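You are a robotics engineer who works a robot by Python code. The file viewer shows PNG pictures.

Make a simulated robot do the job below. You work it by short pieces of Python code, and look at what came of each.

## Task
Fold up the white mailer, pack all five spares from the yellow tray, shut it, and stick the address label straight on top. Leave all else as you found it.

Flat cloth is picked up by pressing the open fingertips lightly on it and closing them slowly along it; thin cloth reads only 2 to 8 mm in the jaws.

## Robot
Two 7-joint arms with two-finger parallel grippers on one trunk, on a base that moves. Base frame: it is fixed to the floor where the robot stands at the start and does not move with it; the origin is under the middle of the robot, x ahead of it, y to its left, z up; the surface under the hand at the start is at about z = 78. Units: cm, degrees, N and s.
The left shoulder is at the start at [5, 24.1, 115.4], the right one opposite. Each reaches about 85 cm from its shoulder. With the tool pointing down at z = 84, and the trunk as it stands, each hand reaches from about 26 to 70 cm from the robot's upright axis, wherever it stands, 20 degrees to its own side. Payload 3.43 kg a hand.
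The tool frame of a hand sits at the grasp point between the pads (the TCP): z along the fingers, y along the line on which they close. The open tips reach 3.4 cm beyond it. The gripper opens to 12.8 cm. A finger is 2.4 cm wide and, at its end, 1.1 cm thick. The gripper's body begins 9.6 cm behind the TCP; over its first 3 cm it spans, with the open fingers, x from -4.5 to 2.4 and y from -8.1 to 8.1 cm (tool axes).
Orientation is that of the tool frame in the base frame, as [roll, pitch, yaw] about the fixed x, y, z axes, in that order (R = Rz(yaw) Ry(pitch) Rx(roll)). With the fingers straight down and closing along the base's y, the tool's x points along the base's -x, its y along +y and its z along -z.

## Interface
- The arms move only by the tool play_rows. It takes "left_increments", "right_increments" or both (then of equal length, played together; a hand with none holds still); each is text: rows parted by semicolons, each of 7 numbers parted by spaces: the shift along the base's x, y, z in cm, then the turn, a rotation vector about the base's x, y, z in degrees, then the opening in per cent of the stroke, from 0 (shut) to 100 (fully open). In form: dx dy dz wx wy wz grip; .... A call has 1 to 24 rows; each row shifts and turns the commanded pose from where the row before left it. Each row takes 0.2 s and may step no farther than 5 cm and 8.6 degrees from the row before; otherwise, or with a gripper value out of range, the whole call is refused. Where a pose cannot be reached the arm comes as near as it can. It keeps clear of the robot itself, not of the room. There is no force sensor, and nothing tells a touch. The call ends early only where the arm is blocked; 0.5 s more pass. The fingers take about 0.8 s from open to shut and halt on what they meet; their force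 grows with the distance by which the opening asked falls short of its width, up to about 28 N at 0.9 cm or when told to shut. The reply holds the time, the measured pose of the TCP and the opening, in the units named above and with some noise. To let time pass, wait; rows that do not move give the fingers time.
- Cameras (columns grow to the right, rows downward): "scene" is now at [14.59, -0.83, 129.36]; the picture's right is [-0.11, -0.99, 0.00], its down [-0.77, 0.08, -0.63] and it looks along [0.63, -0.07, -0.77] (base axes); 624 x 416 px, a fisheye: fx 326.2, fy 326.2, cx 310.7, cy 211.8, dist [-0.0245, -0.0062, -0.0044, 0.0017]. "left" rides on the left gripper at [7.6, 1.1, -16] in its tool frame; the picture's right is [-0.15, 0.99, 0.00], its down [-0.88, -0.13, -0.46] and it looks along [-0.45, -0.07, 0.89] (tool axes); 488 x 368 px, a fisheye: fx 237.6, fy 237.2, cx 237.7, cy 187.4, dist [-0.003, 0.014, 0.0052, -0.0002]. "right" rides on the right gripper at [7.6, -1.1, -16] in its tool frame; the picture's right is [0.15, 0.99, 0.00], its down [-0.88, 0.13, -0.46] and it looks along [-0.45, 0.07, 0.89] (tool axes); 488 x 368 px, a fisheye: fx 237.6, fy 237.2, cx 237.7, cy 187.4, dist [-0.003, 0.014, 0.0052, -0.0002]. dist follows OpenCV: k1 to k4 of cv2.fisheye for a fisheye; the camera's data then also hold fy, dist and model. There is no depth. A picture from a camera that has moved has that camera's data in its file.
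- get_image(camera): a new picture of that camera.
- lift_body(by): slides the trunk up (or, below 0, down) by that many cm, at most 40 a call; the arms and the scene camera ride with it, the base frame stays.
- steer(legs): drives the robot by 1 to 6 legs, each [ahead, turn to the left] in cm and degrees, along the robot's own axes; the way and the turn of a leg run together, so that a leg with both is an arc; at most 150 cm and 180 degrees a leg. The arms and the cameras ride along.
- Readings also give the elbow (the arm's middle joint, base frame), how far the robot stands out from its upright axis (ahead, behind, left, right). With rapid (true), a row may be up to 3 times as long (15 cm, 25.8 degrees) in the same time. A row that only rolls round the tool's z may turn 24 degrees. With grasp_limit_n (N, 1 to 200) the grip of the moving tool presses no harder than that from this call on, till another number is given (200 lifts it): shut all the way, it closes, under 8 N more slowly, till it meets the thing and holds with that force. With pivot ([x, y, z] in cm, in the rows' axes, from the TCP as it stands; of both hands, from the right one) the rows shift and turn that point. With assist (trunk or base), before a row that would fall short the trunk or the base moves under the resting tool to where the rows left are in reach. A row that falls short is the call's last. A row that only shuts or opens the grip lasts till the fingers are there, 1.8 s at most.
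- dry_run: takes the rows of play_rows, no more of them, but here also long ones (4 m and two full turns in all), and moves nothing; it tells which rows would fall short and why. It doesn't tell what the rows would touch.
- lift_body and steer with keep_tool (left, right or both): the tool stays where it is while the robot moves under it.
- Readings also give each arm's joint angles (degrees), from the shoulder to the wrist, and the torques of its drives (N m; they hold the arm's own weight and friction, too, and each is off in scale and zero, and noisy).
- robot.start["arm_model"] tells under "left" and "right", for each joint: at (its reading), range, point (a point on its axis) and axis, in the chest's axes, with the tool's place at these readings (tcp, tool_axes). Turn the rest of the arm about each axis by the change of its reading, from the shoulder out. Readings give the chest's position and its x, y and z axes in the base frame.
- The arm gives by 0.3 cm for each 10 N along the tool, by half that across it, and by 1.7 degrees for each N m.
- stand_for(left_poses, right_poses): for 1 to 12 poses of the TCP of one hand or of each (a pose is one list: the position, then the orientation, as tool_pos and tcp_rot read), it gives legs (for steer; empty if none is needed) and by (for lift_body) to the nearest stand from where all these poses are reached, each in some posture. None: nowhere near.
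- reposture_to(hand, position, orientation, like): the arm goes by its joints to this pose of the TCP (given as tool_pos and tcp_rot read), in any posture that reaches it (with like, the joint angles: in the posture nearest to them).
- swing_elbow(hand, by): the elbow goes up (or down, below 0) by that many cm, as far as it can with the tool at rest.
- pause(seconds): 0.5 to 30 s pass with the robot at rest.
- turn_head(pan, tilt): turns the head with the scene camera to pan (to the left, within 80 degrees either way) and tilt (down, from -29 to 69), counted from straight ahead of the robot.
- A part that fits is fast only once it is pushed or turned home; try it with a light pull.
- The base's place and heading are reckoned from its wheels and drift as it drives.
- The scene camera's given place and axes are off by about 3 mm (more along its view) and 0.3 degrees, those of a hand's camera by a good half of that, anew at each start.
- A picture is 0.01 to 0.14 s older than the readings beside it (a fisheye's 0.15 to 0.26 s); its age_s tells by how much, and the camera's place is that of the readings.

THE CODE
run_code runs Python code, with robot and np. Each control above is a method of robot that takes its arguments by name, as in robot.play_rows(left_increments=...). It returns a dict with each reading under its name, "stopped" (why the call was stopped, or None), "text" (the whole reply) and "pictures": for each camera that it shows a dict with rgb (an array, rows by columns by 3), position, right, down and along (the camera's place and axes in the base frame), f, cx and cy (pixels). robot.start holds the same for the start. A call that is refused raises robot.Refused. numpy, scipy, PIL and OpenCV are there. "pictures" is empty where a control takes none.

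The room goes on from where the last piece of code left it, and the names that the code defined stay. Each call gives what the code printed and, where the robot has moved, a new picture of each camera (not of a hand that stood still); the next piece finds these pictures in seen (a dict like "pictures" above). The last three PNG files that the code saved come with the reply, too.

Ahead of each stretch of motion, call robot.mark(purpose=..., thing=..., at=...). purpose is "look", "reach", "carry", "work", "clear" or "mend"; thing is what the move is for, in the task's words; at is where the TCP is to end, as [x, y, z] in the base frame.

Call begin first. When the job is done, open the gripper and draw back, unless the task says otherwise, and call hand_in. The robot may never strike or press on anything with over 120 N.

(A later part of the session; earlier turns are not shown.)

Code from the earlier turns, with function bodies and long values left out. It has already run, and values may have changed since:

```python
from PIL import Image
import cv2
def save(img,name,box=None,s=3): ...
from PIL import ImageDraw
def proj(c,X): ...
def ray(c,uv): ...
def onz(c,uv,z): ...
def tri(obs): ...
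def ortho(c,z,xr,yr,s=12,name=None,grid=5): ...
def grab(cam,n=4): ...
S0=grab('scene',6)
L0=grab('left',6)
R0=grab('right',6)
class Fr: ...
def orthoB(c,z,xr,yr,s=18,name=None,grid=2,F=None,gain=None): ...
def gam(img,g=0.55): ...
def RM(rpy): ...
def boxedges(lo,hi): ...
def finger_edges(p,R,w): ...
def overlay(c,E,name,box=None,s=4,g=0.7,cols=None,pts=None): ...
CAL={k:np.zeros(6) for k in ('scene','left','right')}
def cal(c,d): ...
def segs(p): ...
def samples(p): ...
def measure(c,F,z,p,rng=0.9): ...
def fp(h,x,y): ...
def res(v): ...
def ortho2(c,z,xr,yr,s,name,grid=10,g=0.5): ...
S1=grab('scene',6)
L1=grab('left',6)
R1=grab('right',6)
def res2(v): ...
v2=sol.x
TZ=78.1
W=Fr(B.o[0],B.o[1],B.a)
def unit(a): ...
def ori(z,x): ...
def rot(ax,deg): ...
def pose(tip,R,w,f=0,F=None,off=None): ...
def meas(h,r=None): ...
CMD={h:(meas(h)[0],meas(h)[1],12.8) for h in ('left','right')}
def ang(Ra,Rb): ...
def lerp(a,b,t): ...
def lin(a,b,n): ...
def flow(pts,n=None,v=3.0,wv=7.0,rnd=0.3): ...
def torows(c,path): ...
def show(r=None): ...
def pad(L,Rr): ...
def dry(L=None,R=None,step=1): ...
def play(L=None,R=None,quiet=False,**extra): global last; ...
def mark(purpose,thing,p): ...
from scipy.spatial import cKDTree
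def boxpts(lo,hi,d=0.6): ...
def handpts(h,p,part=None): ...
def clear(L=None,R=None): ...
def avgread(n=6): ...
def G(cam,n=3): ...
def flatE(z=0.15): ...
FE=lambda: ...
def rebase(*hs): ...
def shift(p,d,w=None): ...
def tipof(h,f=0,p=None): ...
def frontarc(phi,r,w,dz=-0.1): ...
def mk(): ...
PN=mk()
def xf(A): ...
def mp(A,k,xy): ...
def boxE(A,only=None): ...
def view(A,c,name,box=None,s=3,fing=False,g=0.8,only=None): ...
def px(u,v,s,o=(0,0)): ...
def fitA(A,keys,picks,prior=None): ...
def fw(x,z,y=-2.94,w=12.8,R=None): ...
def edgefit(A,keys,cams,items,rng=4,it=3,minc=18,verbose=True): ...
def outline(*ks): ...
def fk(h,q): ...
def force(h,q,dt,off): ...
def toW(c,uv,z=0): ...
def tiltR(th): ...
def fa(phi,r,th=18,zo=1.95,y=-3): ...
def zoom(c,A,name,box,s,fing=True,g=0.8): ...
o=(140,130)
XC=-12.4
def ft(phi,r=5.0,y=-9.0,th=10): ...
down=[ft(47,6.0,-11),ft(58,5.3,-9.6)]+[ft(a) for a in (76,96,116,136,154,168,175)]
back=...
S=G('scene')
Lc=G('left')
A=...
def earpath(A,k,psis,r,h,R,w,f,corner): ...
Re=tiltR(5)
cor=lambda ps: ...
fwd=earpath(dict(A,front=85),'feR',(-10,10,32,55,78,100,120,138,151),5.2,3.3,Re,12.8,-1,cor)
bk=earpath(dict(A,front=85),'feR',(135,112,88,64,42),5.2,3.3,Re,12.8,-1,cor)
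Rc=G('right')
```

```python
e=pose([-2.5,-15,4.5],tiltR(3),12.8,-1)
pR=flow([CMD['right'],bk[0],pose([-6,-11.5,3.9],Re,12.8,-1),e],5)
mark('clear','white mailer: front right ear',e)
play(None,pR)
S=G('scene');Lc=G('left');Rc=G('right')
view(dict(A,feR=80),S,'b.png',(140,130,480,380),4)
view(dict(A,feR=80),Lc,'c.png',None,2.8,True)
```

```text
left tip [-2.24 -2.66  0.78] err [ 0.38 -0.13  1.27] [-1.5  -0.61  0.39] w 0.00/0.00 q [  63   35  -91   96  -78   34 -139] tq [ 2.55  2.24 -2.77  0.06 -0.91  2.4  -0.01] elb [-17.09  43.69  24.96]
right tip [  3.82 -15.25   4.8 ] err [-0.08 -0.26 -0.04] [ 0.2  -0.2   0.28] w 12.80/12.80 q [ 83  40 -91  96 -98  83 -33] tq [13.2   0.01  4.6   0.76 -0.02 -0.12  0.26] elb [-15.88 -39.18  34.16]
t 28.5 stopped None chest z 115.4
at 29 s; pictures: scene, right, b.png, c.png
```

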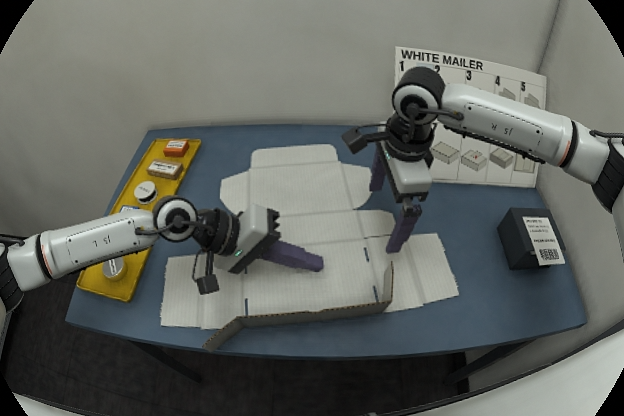

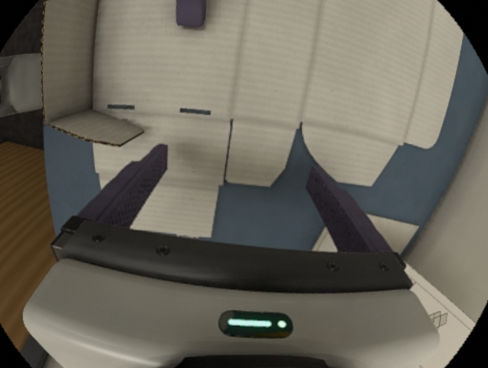

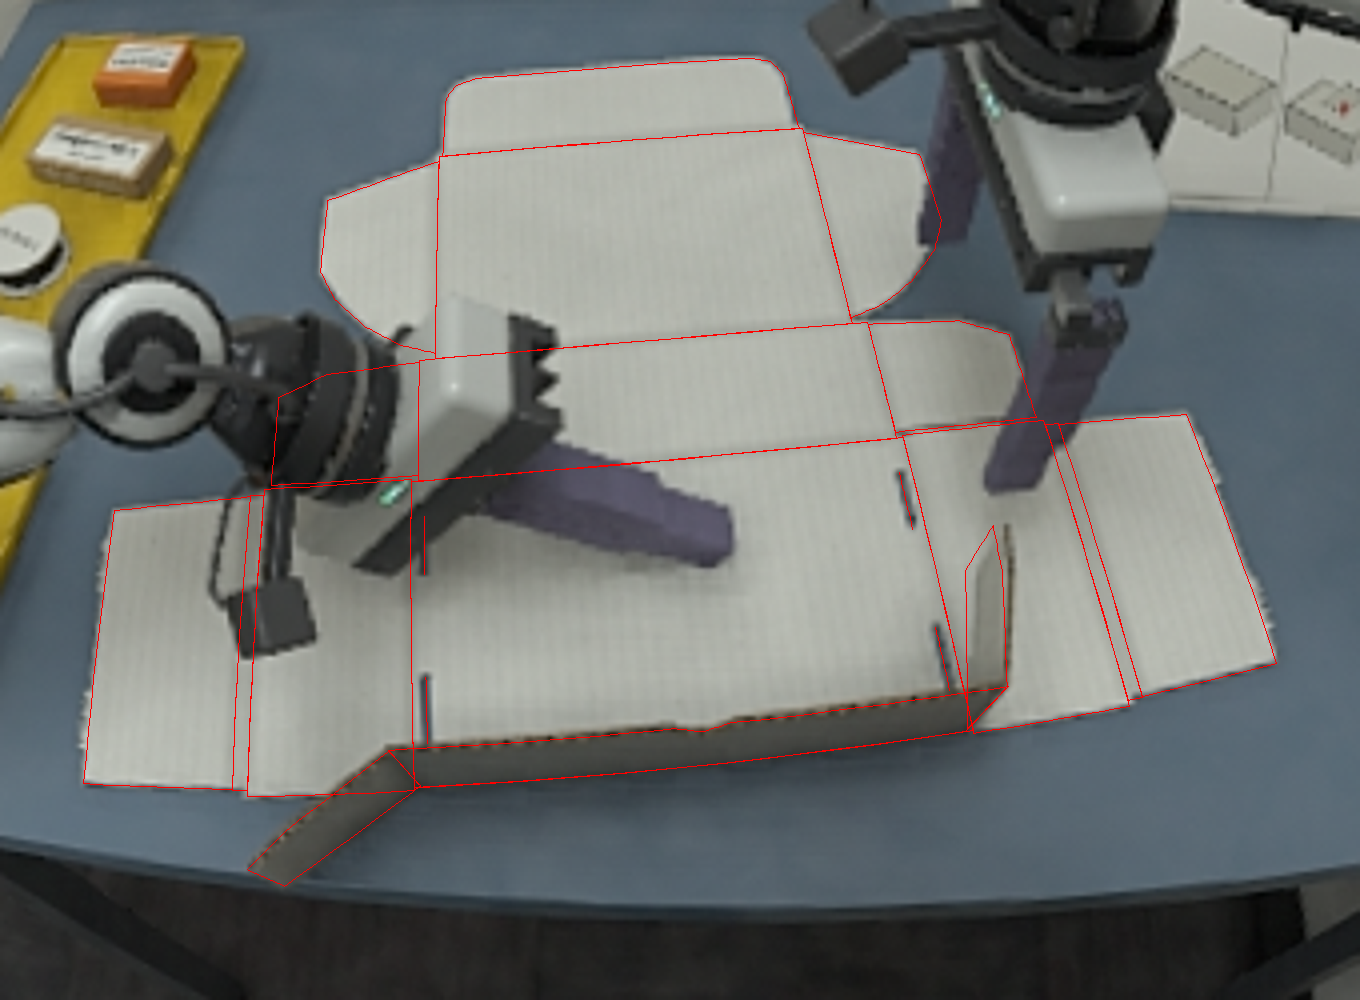

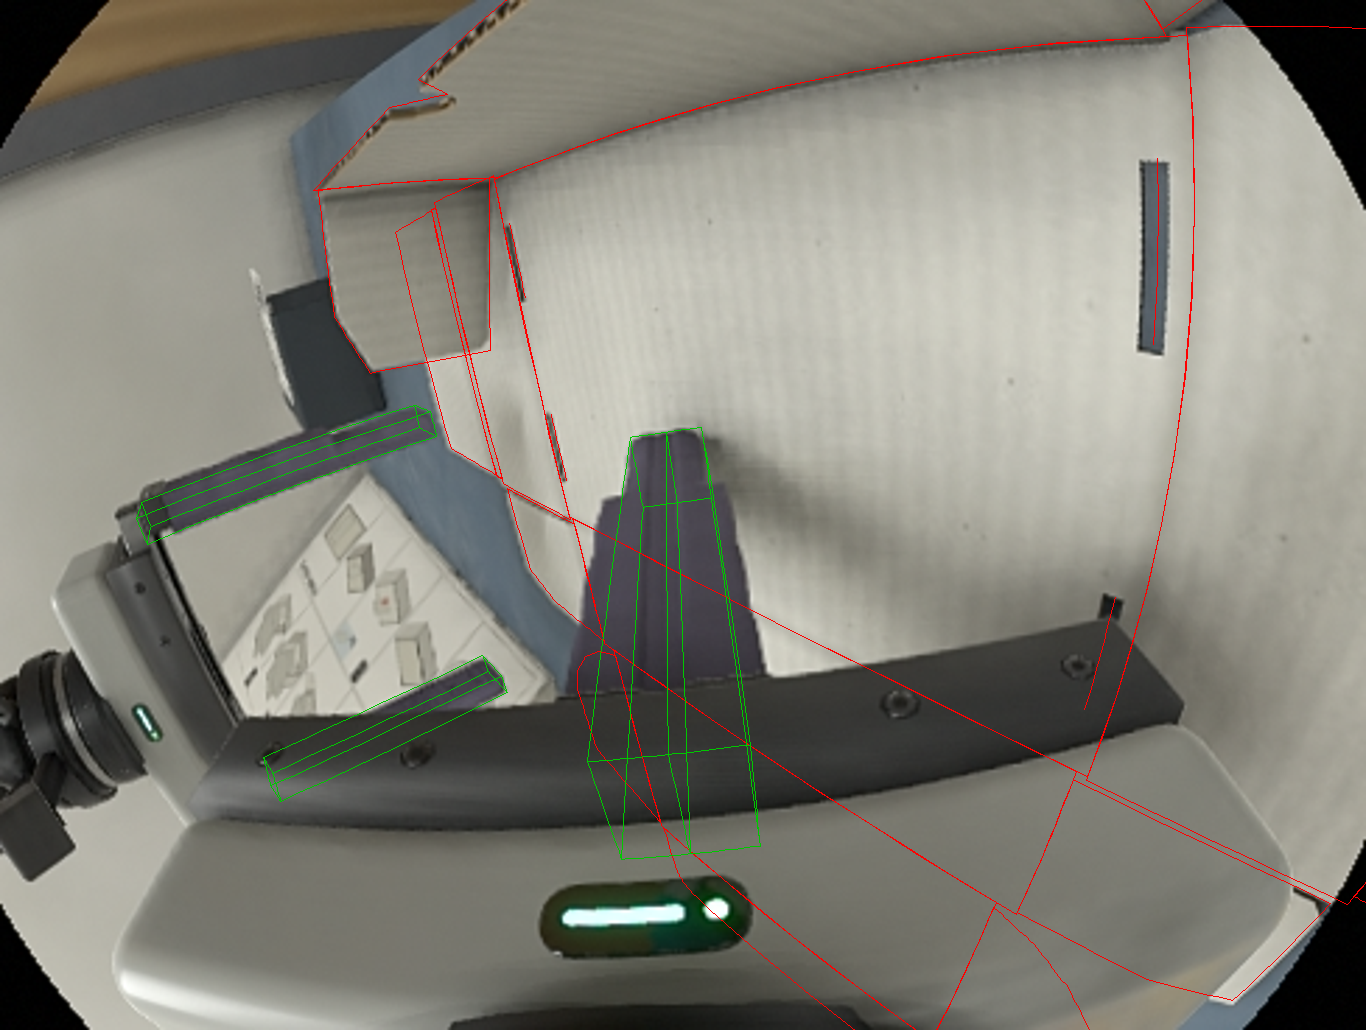

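```python
A['feR']=77
F0=Fr(*v2[18:21]);F1=Fr(*v2[-3:])
def re0(c):
    o=dict(c);Rr=F1.R@F0.R.T;o['position']=F1.w(F0.l(c['position']))
    for k in('right','down','along'): o[k]=Rr@c[k]
    return o
S0c,L0c,R0c=[re0(cal(c,CAL[k])) for c,k in((S0,'scene'),(L0,'left'),(R0,'right'))]
S1c,L1c,R1c=[cal(c,CAL[k]) for c,k in((S1,'scene'),(L1,'left'),(R1,'right'))]
Snow=G('scene',6)
def tile(items,name,s=9):
    ims=[]
    for c,box in items:
        im=Image.fromarray(gam(np.asarray(c['rgb']).astype(float),0.8).astype(np.uint8)).crop(box);im=im.resize((int(im.width*s),int(im.height*s)),Image.BICUBIC);d=ImageDraw.Draw(im)
        for u in range((box[0]+9)//10*10,box[2],10): d.text(((u+.5-box[0])*s-8,0),str(u),fill=(255,0,0));d.line([(u+.5-box[0])*s,10,(u+.5-box[0])*s,16],fill=(255,0,0))
        for v_ in range((box[1]+9)//10*10,box[3],10): d.text((0,(v_+.5-box[1])*s-5),str(v_),fill=(255,0,0));d.line([20,(v_+.5-box[1])*s,26,(v_+.5-box[1])*s],fill=(255,0,0))
        ims.append(im)
    o=Image.new('RGB',(sum(i.width for i in ims),max(i.height for i in ims)));x=0
    for i in ims: o.paste(i,(x,0));x+=i.width
    o.save(name)
tile([(S0c,(35,155,115,310)),(L0c,(395,65,455,230))],'a.png',8)
tile([(S1c,(90,130,205,290)),(L1c,(315,85,400,240))],'b.png',7)
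tile([(S1c,(490,195,580,280)),(R1c,(30,65,120,170))],'c.png',8)
```

```text
at 29 s; pictures: a.png, b.png, c.png
```

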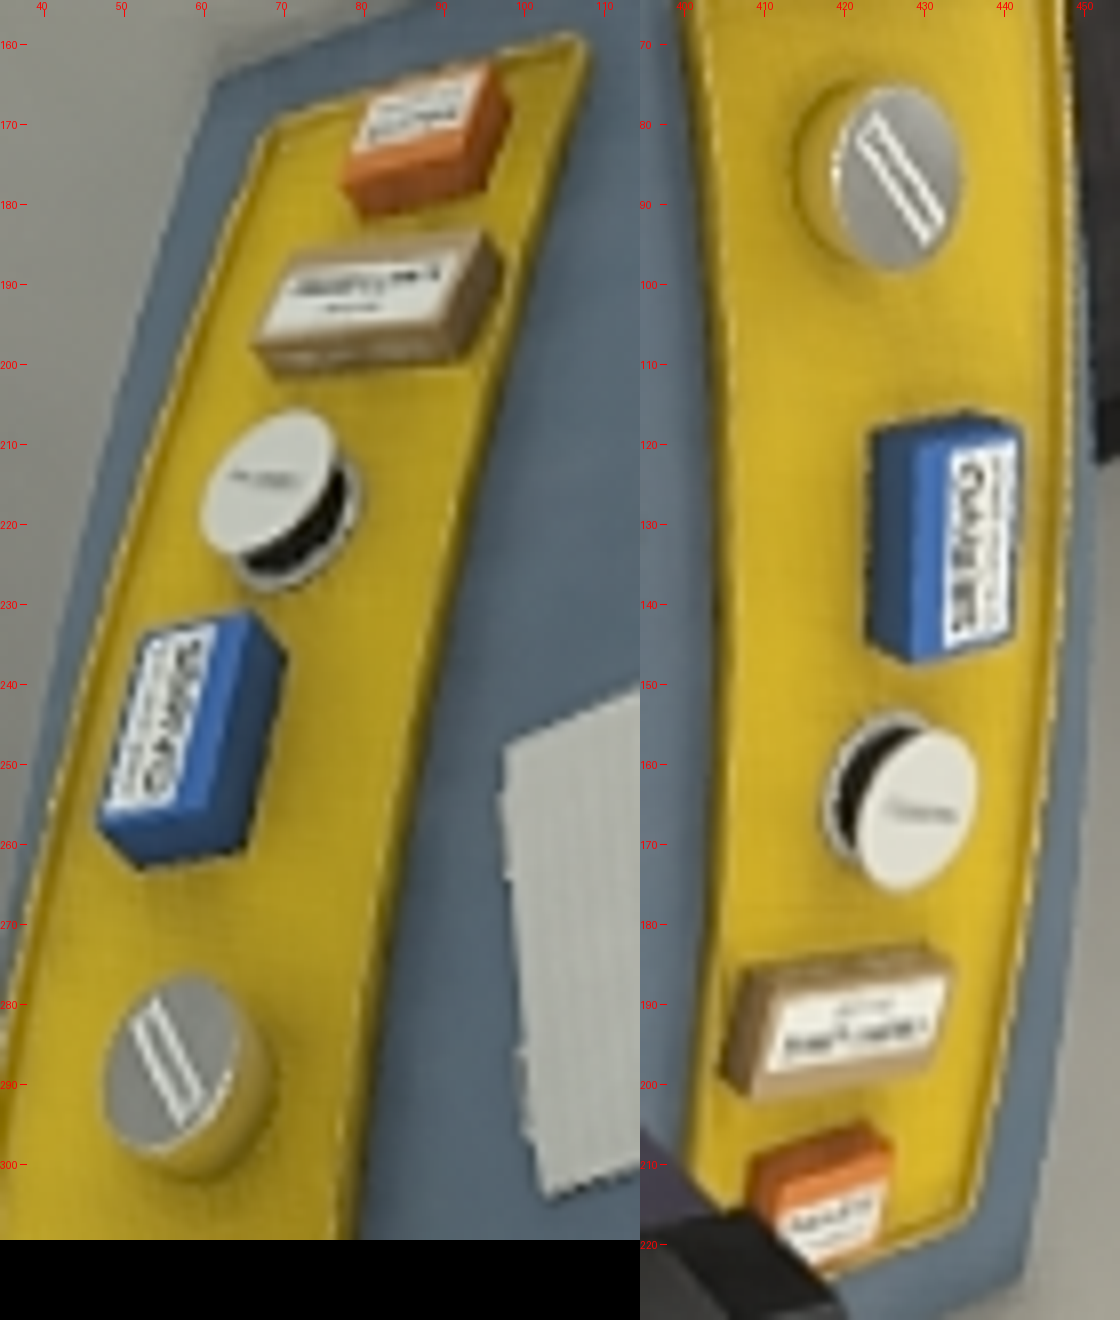

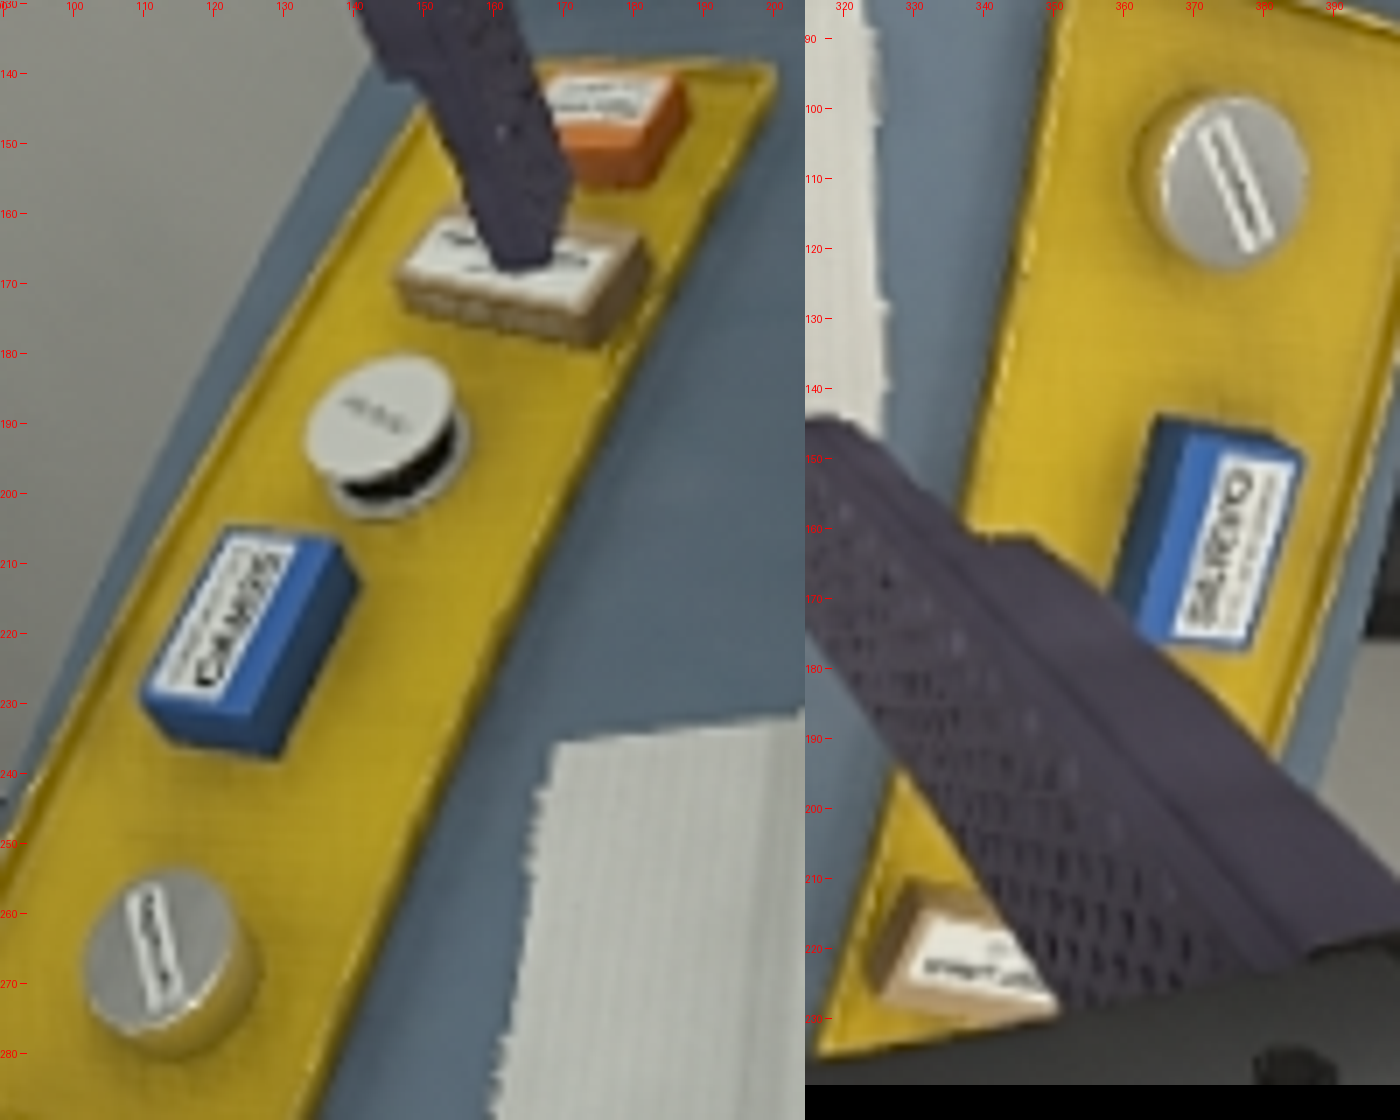

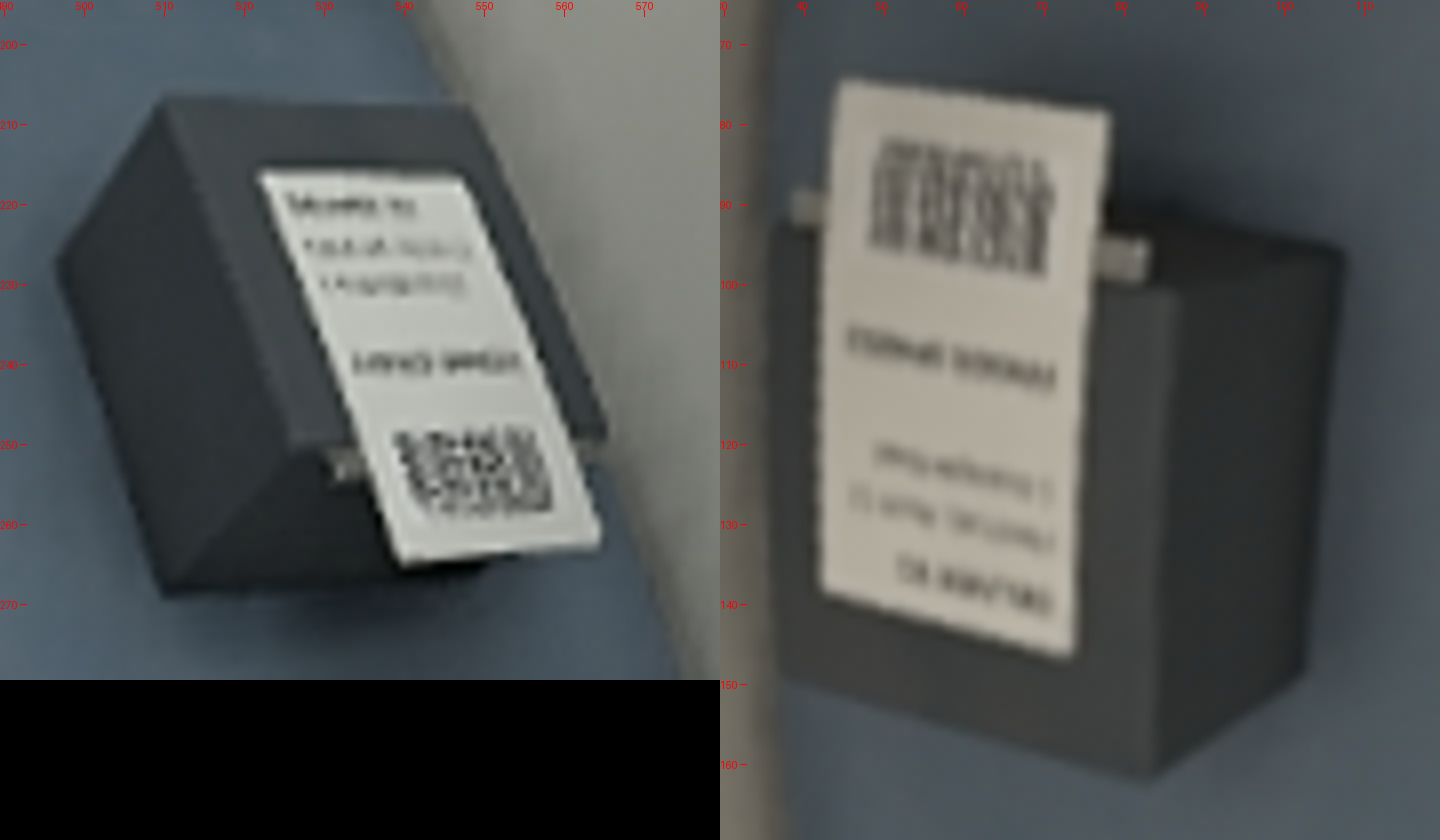

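```python
def T3(*o):
    X,e=tri(list(o));print(W.l(X),np.round([np.hypot(*x) for x in e],1));return W.l(X)
pa=lambda u,v:px(u,v,8,(35,155));pb=lambda u,v:px(u-640,v,8,(395,65));pc=lambda u,v:px(u,v,7,(90,130));pd=lambda u,v:px(u-805,v,7,(315,85))
pe=lambda u,v:px(u,v,8,(490,195));pf=lambda u,v:px(u-720,v,8,(30,65))
print('tin');T3((S0c,pa(172,1062)),(L0c,pb(898,177)),(S1c,pc(160,950)),(L1c,pd(1233,181)))
print('blue top corners')
T3((S0c,pa(98,822)),(L0c,pb(1022,427)),(S1c,pc(139,690)),(L1c,pd(1304,456)))
T3((S0c,pa(207,815)),(L0c,pb(917,433)),(S1c,pc(250,700)),(L1c,pd(1193,442)))
T3((S0c,pa(250,612)),(L0c,pb(911,662)),(S1c,pc(335,537)))
T3((S0c,pa(143,623)),(L0c,pb(1012,650)),(S1c,pc(227,527)),(L1c,pd(1250,650)))
print('blue foot');print(toW(S0c,[pa(247,853),pa(288,658),pa(139,868)],0.2),toW(S1c,[pc(281,759),pc(361,583)],0.2))
print('spool');T3((S0c,pa(269,483)),(L0c,pb(917,808)),(S1c,pc(380,418)))
print('brown');T3((S0c,pa(251,347)),(L0c,pb(952,958)),(S1c,pc(392,275)));T3((S0c,pa(437,332)),(L0c,pb(762,975)),(S1c,pc(592,312)),(L1c,pd(910,908)));T3((S0c,pa(478,228)),(L0c,pb(748,1097)),(S1c,pc(642,225)),(L1c,pd(883,1005)))
print('orange');T3((S0c,pa(343,182)),(L0c,pb(893,1150)));T3((S0c,pa(467,150)),(L0c,pb(765,1185)),(S1c,pc(637,147)))
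print('label');LB=np.array([T3((S1c,pe(258,170)),(R1c,pf(1074,658))),T3((S1c,pe(464,177)),(R1c,pf(820,590))),T3((S1c,pe(602,546)),(R1c,pf(839,79))),T3((S1c,pe(403,565)),(R1c,pf(1111,113)))])
print('dispenser');T3((S1c,pe(164,96)),(R1c,pf(1150,783)));T3((S1c,pe(295,450)),(R1c,pf(1178,290)));T3((S1c,pe(160,597)),(R1c,pf(1343,250)));T3((S1c,pe(56,262)),(R1c,pf(1305,677)));T3((S1c,pe(335,480)),(R1c,pf(1148,240)))
print('sheet');print(toW(Snow,[[388,180],[535,186],[378,130]],0));T3((S0c,np.array([409,19.])),(Snow,np.array([548,75.])))
print('tray',toW(S1c,[[128,301],[77,285],[201,139],[155,138]],1.0))
```

```text
tin
[-0.82 37.62  2.43] [0.2 0.2 0.3 0.2]
blue top corners
[ 7.86 40.46  3.02] [0.4 0.2 0.4 0.2]
[ 7.01 36.35  2.63] [1.2 1.8 2.1 0.9]
[13.57 34.81  2.69] [0.2 0.1 0.3]
[14.59 39.08  2.95] [0.5 0.9 0.9 0.7]
blue foot
[[ 7.06 36.34  0.2 ]
 [13.73 34.9   0.2 ]
 [ 8.18 40.82  0.2 ]] [[ 7.12 36.34  0.2 ]
 [13.84 35.    0.2 ]]
spool
[18.78 34.54  2.53] [0.2 0.2 0.1]
brown
[25.37 35.76  2.69] [0.2 0.4 0.5]
[22.36 27.67  2.46] [1.5 1.7 1.1 1.8]
[26.78 26.72  2.26] [0.3 0.7 0.8 0.3]
orange
[32.56 32.88  2.24] [0.2 0.3]
[31.3  27.52  2.07] [0.2 0.9 0.9]
label
[ -1.2  -44.06   7.7 ] [0.1 0.2]
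[ -2.24 -51.79   7.62] [0.1 0.1]
[-13.5  -50.2    7.35] [0. 0.]
[-12.51 -42.79   7.27] [0.5 0.7]
dispenser
[  1.64 -42.55   7.38] [0. 0.]
[ -8.95 -41.06   7.26] [0.3 0.4]
[ -8.77 -41.31  -0.01] [0. 0.]
[  1.7  -42.65   0.19] [0.1 0.1]
[ -9.97 -41.78   7.34] [0.4 0.6]
sheet
[[ 17.88 -20.85   0.  ]
 [ 13.16 -63.6    0.  ]
 [ 36.61 -23.37   0.  ]]
[ 25.24 -62.55  27.33] [1. 1.]
tray [[-7.87 33.16  1.  ]
 [-4.59 47.1   1.  ]
 [36.7  23.33  1.  ]
 [40.09 37.56  1.  ]]
at 29 s; pictures: none, as the robot has not moved
```

```python
from matplotlib.path import Path as MPath
```

```text
Traceback (most recent call last):
  File "code36", line 2, in <module>
    from matplotlib.path import Path as MPath
ModuleNotFoundError: No module named 'matplotlib'
at 29 s; pictures: none, as the robot has not moved
```

```python
PP={}
for k,(_,_,_,o_) in PN.items():
    o_=np.array(o_,float);g=[np.arange(a,b,0.5) for a,b in zip(o_.min(0),o_.max(0))]
    X=np.stack(np.meshgrid(*g),-1).reshape(-1,2);X=X[[cv2.pointPolygonTest(o_.astype(np.float32),(float(x),float(y)),False)>0 for x,y in X]]
    e=[np.linspace(a,b,max(2,int(np.linalg.norm(b-a)/0.3))) for a,b in zip(o_,np.roll(o_,-1,0))]
    X=np.vstack([X.reshape(-1,2)]+e);PP[k]=np.c_[X,np.zeros(len(X))]
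def obox(c,a,l,w,h,z0=0,d=0.7): return boxpts([-l/2,-w/2,z0],[l/2,w/2,h],d)@rot('z',a).T+np.r_[c,0]
OB={'tray':obox([16.1,35.3],-12.4,46,14.8,1.2),'tin':obox([-0.8,37.6],0,5.6,5.6,2.5),'blue':obox([10.8,37.7],-12.5,7,4.5,3),'spool':obox([18.8,34.5],0,5.5,5.5,2.6),'brown':obox([26.1,31.3],-20,4.6,8.8,2.6),
 'disp':obox([-5.7,-46.8],-7.5,13.6,10.5,7.8)}
u_,v_=np.meshgrid(np.linspace(0,1,40),np.linspace(0,1,30));OB['sheet']=np.array([18.4,-22,0])+u_.reshape(-1,1)*[-5.3,-41.5,0]+v_.reshape(-1,1)*[12,1,27.4]
OBT={k:cKDTree(W.w(x)) for k,x in OB.items()}
def chk(h,p,A=None,skip=(),thr=2.0,label=''):
    out=[]
    for part in 'fb':
        X=handpts(h,p,part);d={k:t.query(X,distance_upper_bound=6)[0].min() for k,t in OBT.items()};d['table']=X[:,2].min()-TZ
        if A is not None:
            T=xf(A);tr=cKDTree(X)
            for k in PN:
                if k not in skip: d[k]=tr.query(W.w(PP[k]@T[k][0].T+T[k][1]),distance_upper_bound=6)[0].min()
        out.append(part+': '+' '.join('%s %.1f'%(k,x) for k,x in sorted(d.items(),key=lambda t:t[1]) if x<thr))
    print(label,' | '.join(out))
def Rback(phi,gam_,dl=0,dr=0):
    ph=np.radians(phi);u=np.array([np.cos(ph),0,np.sin(ph)]);n=np.array([-np.sin(ph),0,np.cos(ph)]);g=np.radians(gam_)
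    z=-(np.cos(g)*np.array([0,1,0])+np.sin(g)*u);z=unit(z*np.cos(np.radians(dl))-n*np.sin(np.radians(dl)))
    y=unit(n-(n@z)*z);R_=np.stack([np.cross(y,z),y,z],1)
    return R_@rot('z',dr)
def backpose(A,phi,gam_,w,dl=0,dr=0,s=5.3,y=10.3,gap=0.08,dz=0):
    a=dict(A,back=phi);T=xf(a);q=mp(a,'back',(7.61+s,y))-T['back'][0][:,2]*gap+[0,0,dz]
    return pose(q,T['base'][0]@Rback(phi,gam_,dl,dr),w,-1)
print(Rback(0,0,14,0),Rback(0,0,14,20),sep='\n')
for ph,g,w,dl,dr in ((20,5,12,12,0),(35,18,10,5,0),(50,30,7,0,0),(70,40,3.5,0,0),(90,45,0.2,0,0),(120,45,0.2,0,0),(135,45,0.2,0,0),(143,45,0.2,0,0)):
    chk('left',backpose(A,ph,g,w,dl,dr),dict(A,back=ph),label=str(ph))
```

```text
[[ 1.    0.    0.  ]
 [ 0.   -0.24 -0.97]
 [ 0.    0.97 -0.24]]
[[ 0.94 -0.34  0.  ]
 [-0.08 -0.23 -0.97]
 [ 0.33  0.91 -0.24]]
20 f: back 0.0 beL 0.1 table 0.4 lid 0.7 wingL 1.1 | b: 
35 f: beL 0.0 back 0.0 lid 0.6 wingL 0.9 table 1.5 | b: 
50 f: beL 0.1 back 0.1 lid 0.3 wingL 0.4 | b: 
70 f: beL 0.1 wingL 0.1 back 0.1 lid 0.1 | b: wingL 1.2
90 f: back 0.1 beL 0.1 wingL 0.1 lid 0.1 | b: wingL 0.4
120 f: back 0.1 beL 0.1 wingL 0.1 lid 0.1 | b: wingL 0.4
135 f: back 0.1 beL 0.1 wingL 0.1 lid 0.1 | b: wingL 0.4
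143 f: back 0.1 beL 0.1 wingL 0.1 lid 0.1 base 1.7 table 1.8 outL 1.8 | b: wingL 0.4 inL 1.3 table 1.3
at 29 s; pictures: none, as the robot has not moved
```

```python
def frontgrip(A,y,s,w,extra=0):
    T=xf(A);q=mp(A,'front',(-7.61-s,y));return pose(q,T['base'][0]@tiltR(90-A['front']+extra),w)
def withw(path,ws): return [(p[0],p[1],w) for p,w in zip(path,ws)]
Lpre=pose([8,21,1.3],Rback(0,-8,30,20),12,-1)
Rmid=ori([0.05,-0.78,-0.62],[0,0,1])
L1_=pose([-1.5,3,5],W.R.T@lerp(CMD['left'],pose([0,0,0],Rmid,0),0.33)[1],0)
L2_=pose([2.5,11,8],Rmid,3)
pL=flow([CMD['left'],shift(CMD['left'],[0,0,2.2]),L1_,L2_,Lpre],24)
Rg=frontgrip(A,-1.5,1.2,4.5)
pR=flow([CMD['right'],pose([-1,-14,10],tiltR(4),7),frontgrip(A,-4,10.5,4.5),frontgrip(A,-1.5,7.5,4.5),Rg],18)
pR=[CMD['right']]*3+pR+[(Rg[0],Rg[1],1.5),(Rg[0],Rg[1],0),(Rg[0],Rg[1],0)]
print(max(ang(a[1],b[1]) for a,b in zip(pL[:-1],pL[1:])))
clear(pL,pR)
for i in range(0,24,2): chk('left',pL[i],A,label='L%d'%i,thr=1.5);chk('right',pR[i],A,label='   R%d'%i,thr=1.5)
chk('left',pL[-1],A,label='Lend')
r=dry(pL,pR)
```

```text
7.411468979549866
hand-hand [10.9 11.7 12.2 12.9 14.3 15.8 16.7 16.4 16.2 16.4 16.8 16.8 16.9 17.3 17.7 17.4 16.9 16.9 17.1 16.7 16.7 17.1 17.8 18.1] body over table L 4.3 R 12.5
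L0 f: base 0.3 table 0.3 | b: 
   R0 f:  | b: 
L2 f:  | b: 
   R2 f:  | b: 
L4 f:  | b: 
   R4 f:  | b: 
L6 f:  | b: 
   R6 f:  | b: 
L8 f:  | b: 
   R8 f:  | b: 
L10 f:  | b: 
   R10 f:  | b: 
L12 f:  | b: 
   R12 f:  | b: 
L14 f:  | b: 
   R14 f:  | b: 
L16 f:  | b: 
   R16 f:  | b: 
L18 f:  | b: 
   R18 f:  | b: 
L20 f:  | b: 
   R20 f: table 0.8 | b: 
L22 f: table 0.4 | b: 
   R22 f: front 0.1 table 1.1 base 1.2 | b: 
Lend f: table 0.0 | b: 
every row is in reach
at 29 s; pictures: scene
```

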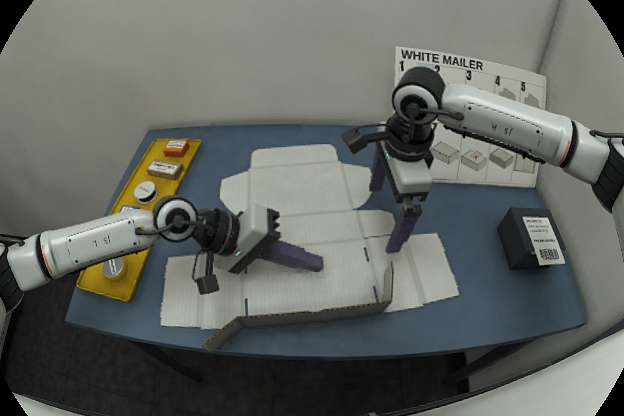

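```python
Lpre=pose([8,21,2.2],Rback(0,-8,30,20),12,-1)
pL=flow([CMD['left'],shift(CMD['left'],[0,0,2.2]),L1_,L2_,Lpre],22)
pR=[CMD['right']]*7+flow([CMD['right'],pose([-1,-14,10],tiltR(4),7),frontgrip(A,-5,10.5,4.5),frontgrip(A,-1.5,8.3,4.5)],15)
clear(pL,pR)
mark('reach','white mailer: front wall and back wall',pR[-1])
play(pL,pR)
S=G('scene');Lc=G('left');Rc=G('right')
A=edgefit(A,['dx','dy','yaw'],[S,Rc,Lc],outline('base','inL','inR','beR','beL','tuck','wingR','wingL'),rng=4,it=3)
view(A,S,'a.png',(140,130,480,380),4)
view(A,Rc,'b.png',None,2.8,True)
```

```text
hand-hand [10.9 11.8 12.3 13.1 14.2 15.4 16.8 18.3 20.  20.6 21.3 21.6 21.2 20.8 20.4 20.3 20.5 20.9 21.2 21.1 20.5 20.4] body over table L 4.4 R 16.4
left tip [ 6.38 17.79  7.21] err [ 0.02 -0.14  0.14] [0.14 0.22 0.23] w 12.05/12.00 q [ 74  56 -98  82 -28  49 -24] tq [12.8   2.54  7.    0.59  0.67  0.17 -0.09] elb [-22.44  52.33  32.02]
right tip [-13.9   -2.17   8.15] err [-0.13 -0.13 -0.11] [0.3  0.17 0.17] w 4.55/4.50 q [  87   24  -93  130 -103   90   15] tq [11.19 -1.47  4.07 -0.03 -0.01  0.01  0.21] elb [-11.5  -31.66  35.89]
t 34.3 stopped None chest z 115.52
{'dx': -5.16, 'yaw': 0.32, 'dy': -0.31, 'dz': 0, 'front': 81.73, 'ry': 0, 'feL': -34.39, 'feR': 77} 209 med res 0.26
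at 34 s; pictures: scene, right, left, a.png, b.png
```

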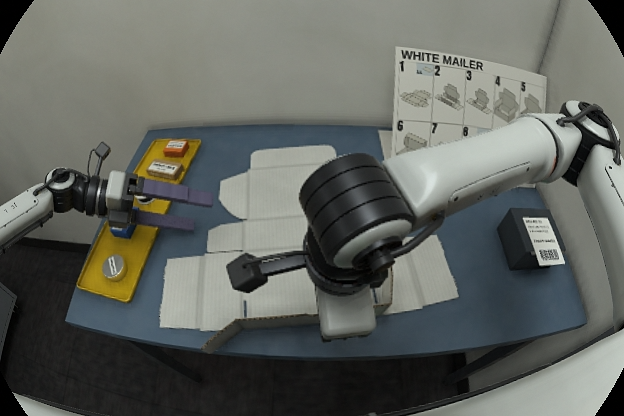

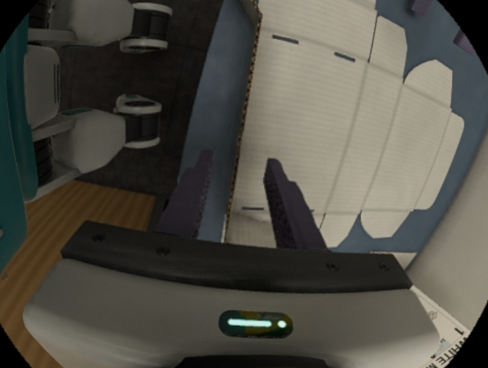

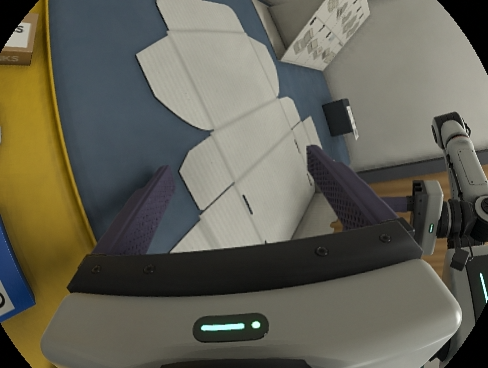

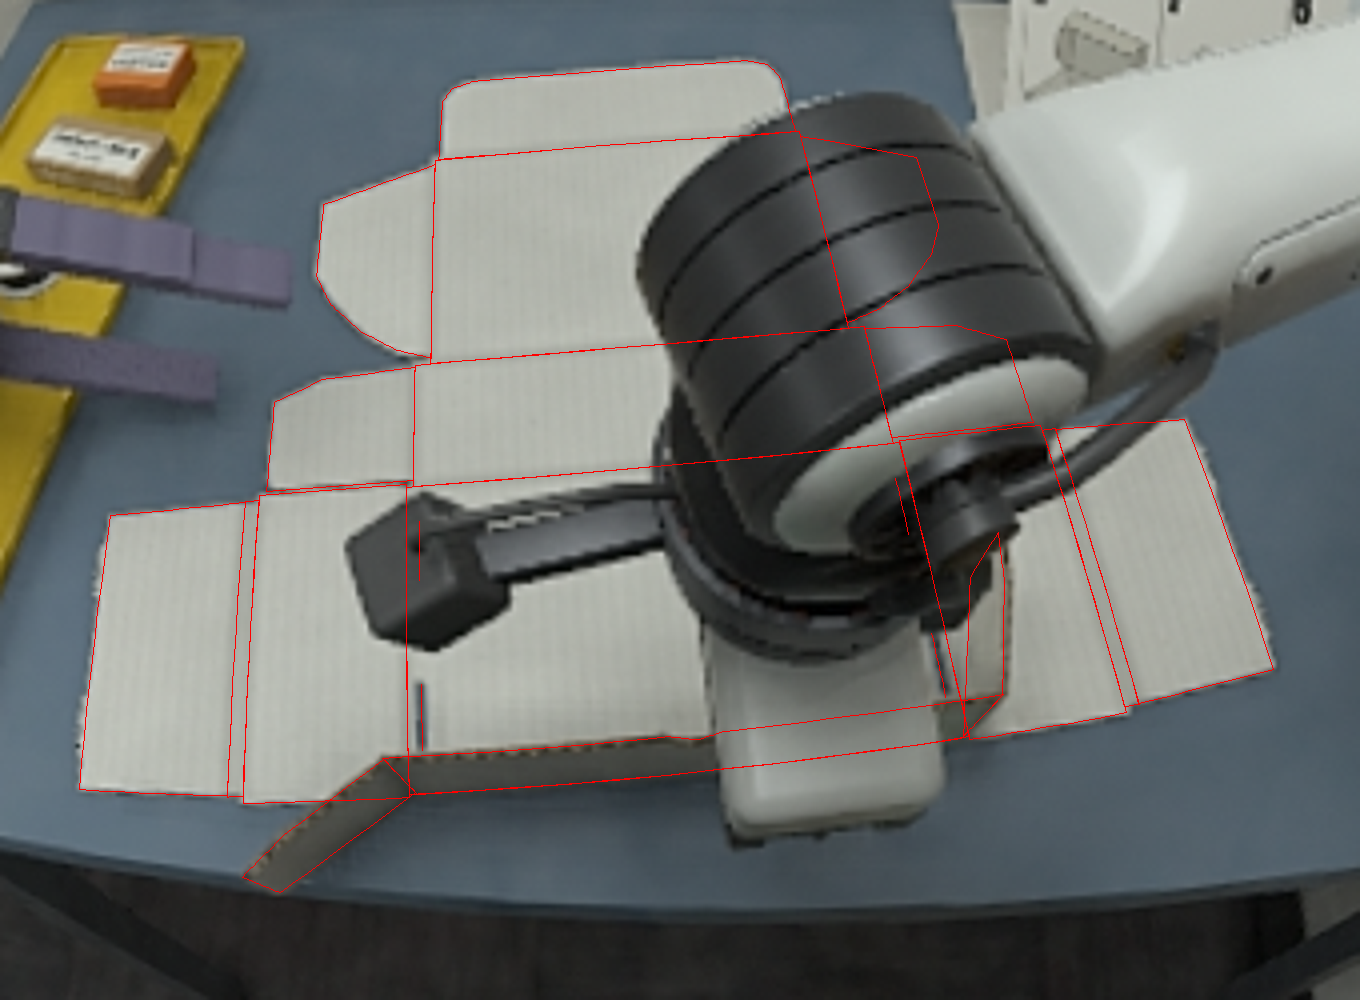

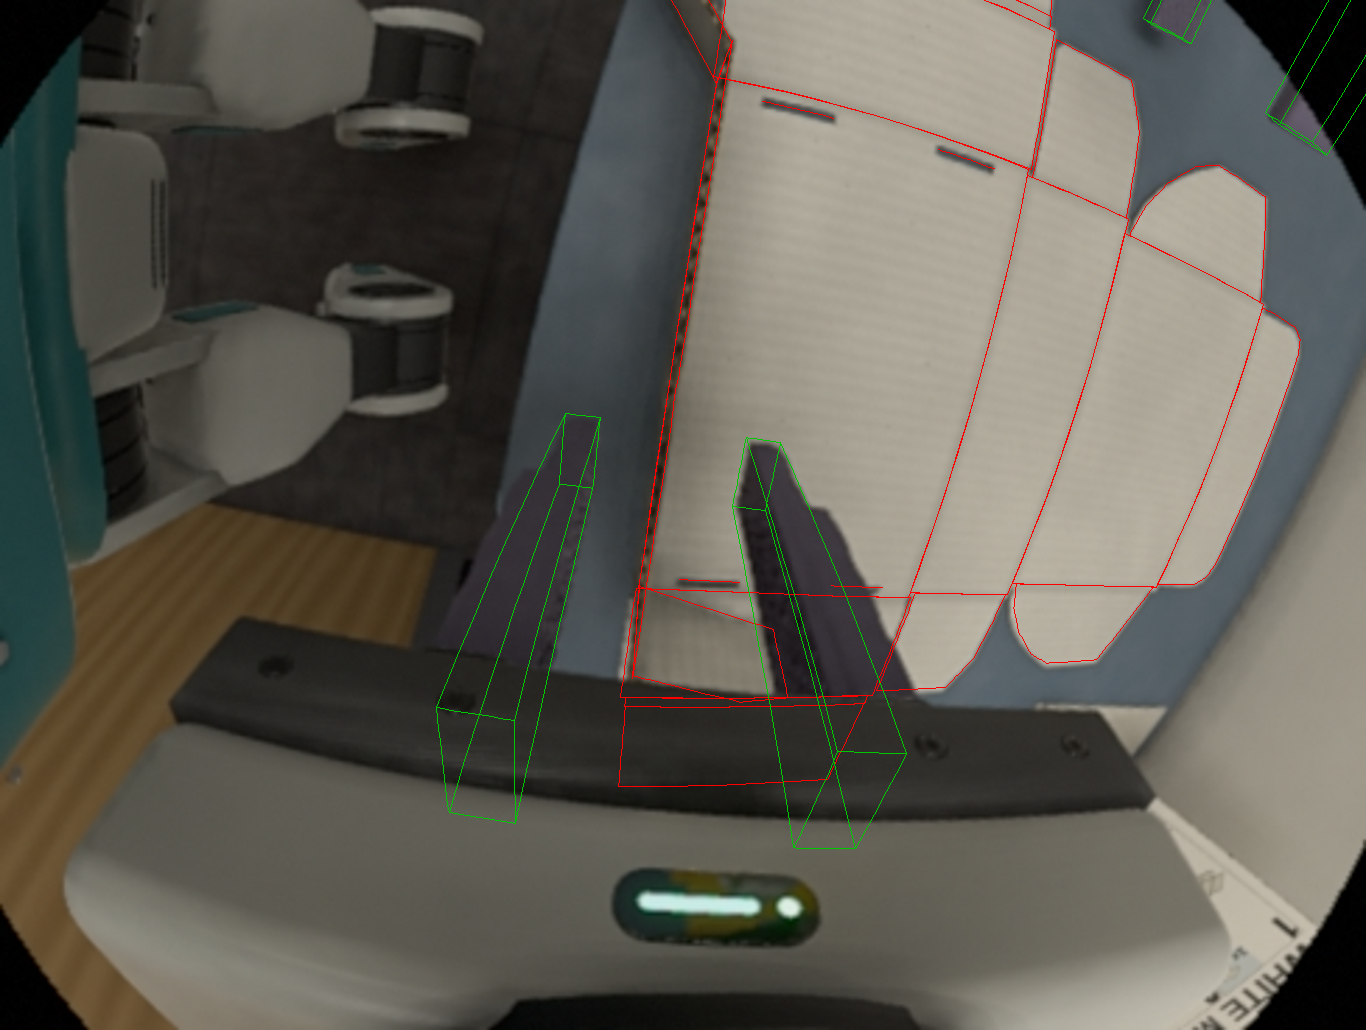

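```python
def about(p,pt,R_,d=(0,0,0)):
    """turn world pose p by box-frame rotation R_ about box-frame point pt"""
    Rw=W.R@R_@W.R.T;c=W.w(pt);return (c+Rw@(p[0]-c)+W.R@np.asarray(d,float),Rw@p[1],p[2])
def setw(p,w): return (p[0],p[1],w)
Rg=frontgrip(A,-1.5,1.3,3.5)
p1=flow([CMD['right'],Rg],4)+[setw(Rg,0)]
mark('reach','white mailer: front wall',Rg)
play(None,p1)
Rg=setw(Rg,0)
up=[about(Rg,[31.3,0,0],rot('y',a)) for a in (1.2,3.5,6,8.5,10)]
mark('work','white mailer: tip it up for the back wall',up[-1])
play(None,up)
S=G('scene');Lc=G('left');Rc=G('right')
Au=dict(A,ry=10,dx=A['dx']+0.55,dz=6.33)
view(Au,S,'a.png',(140,110,480,380),3.6)
view(Au,Lc,'b.png',None,2.8,True)
```

```text
left tip [ 6.39 17.78  7.2 ] err [ 0.03 -0.14  0.13] [0.14 0.22 0.23] w 12.05/12.00 q [ 74  56 -98  82 -28  49 -24] tq [12.61  1.93  6.6   0.92  0.65  0.23 -0.11] elb [-22.44  52.33  32.02]
right tip [-13.22  -2.01   1.26] err [-0.27 -0.16 -0.08] [ 0.   -0.03  0.16] w 0.26/0.00 q [  80   24 -101  126 -114   85   14] tq [10.7  -1.04  3.73  1.47  0.   -0.05  0.2 ] elb [-11.94 -31.64  31.87]
t 36.2 stopped None chest z 115.52
left tip [ 6.39 17.78  7.2 ] err [ 0.03 -0.15  0.13] [0.14 0.22 0.23] w 12.05/12.00 q [ 74  56 -98  82 -28  49 -24] tq [13.1   2.13  6.62  0.96  0.67  0.27 -0.06] elb [-22.44  52.33  32.02]
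right tip [-12.04  -2.04   9.  ] err [ 0.01 -0.2   0.  ] [ 0.34 -0.03  0.17] w 0.26/0.00 q [ 86  25 -89 118 -92  90   3] tq [11.6  -0.84  4.33  0.51  0.08 -0.26  0.23] elb [-11.56 -32.17  35.71]
t 37.6 stopped None chest z 115.52
at 38 s; pictures: scene, right, a.png, b.png
```

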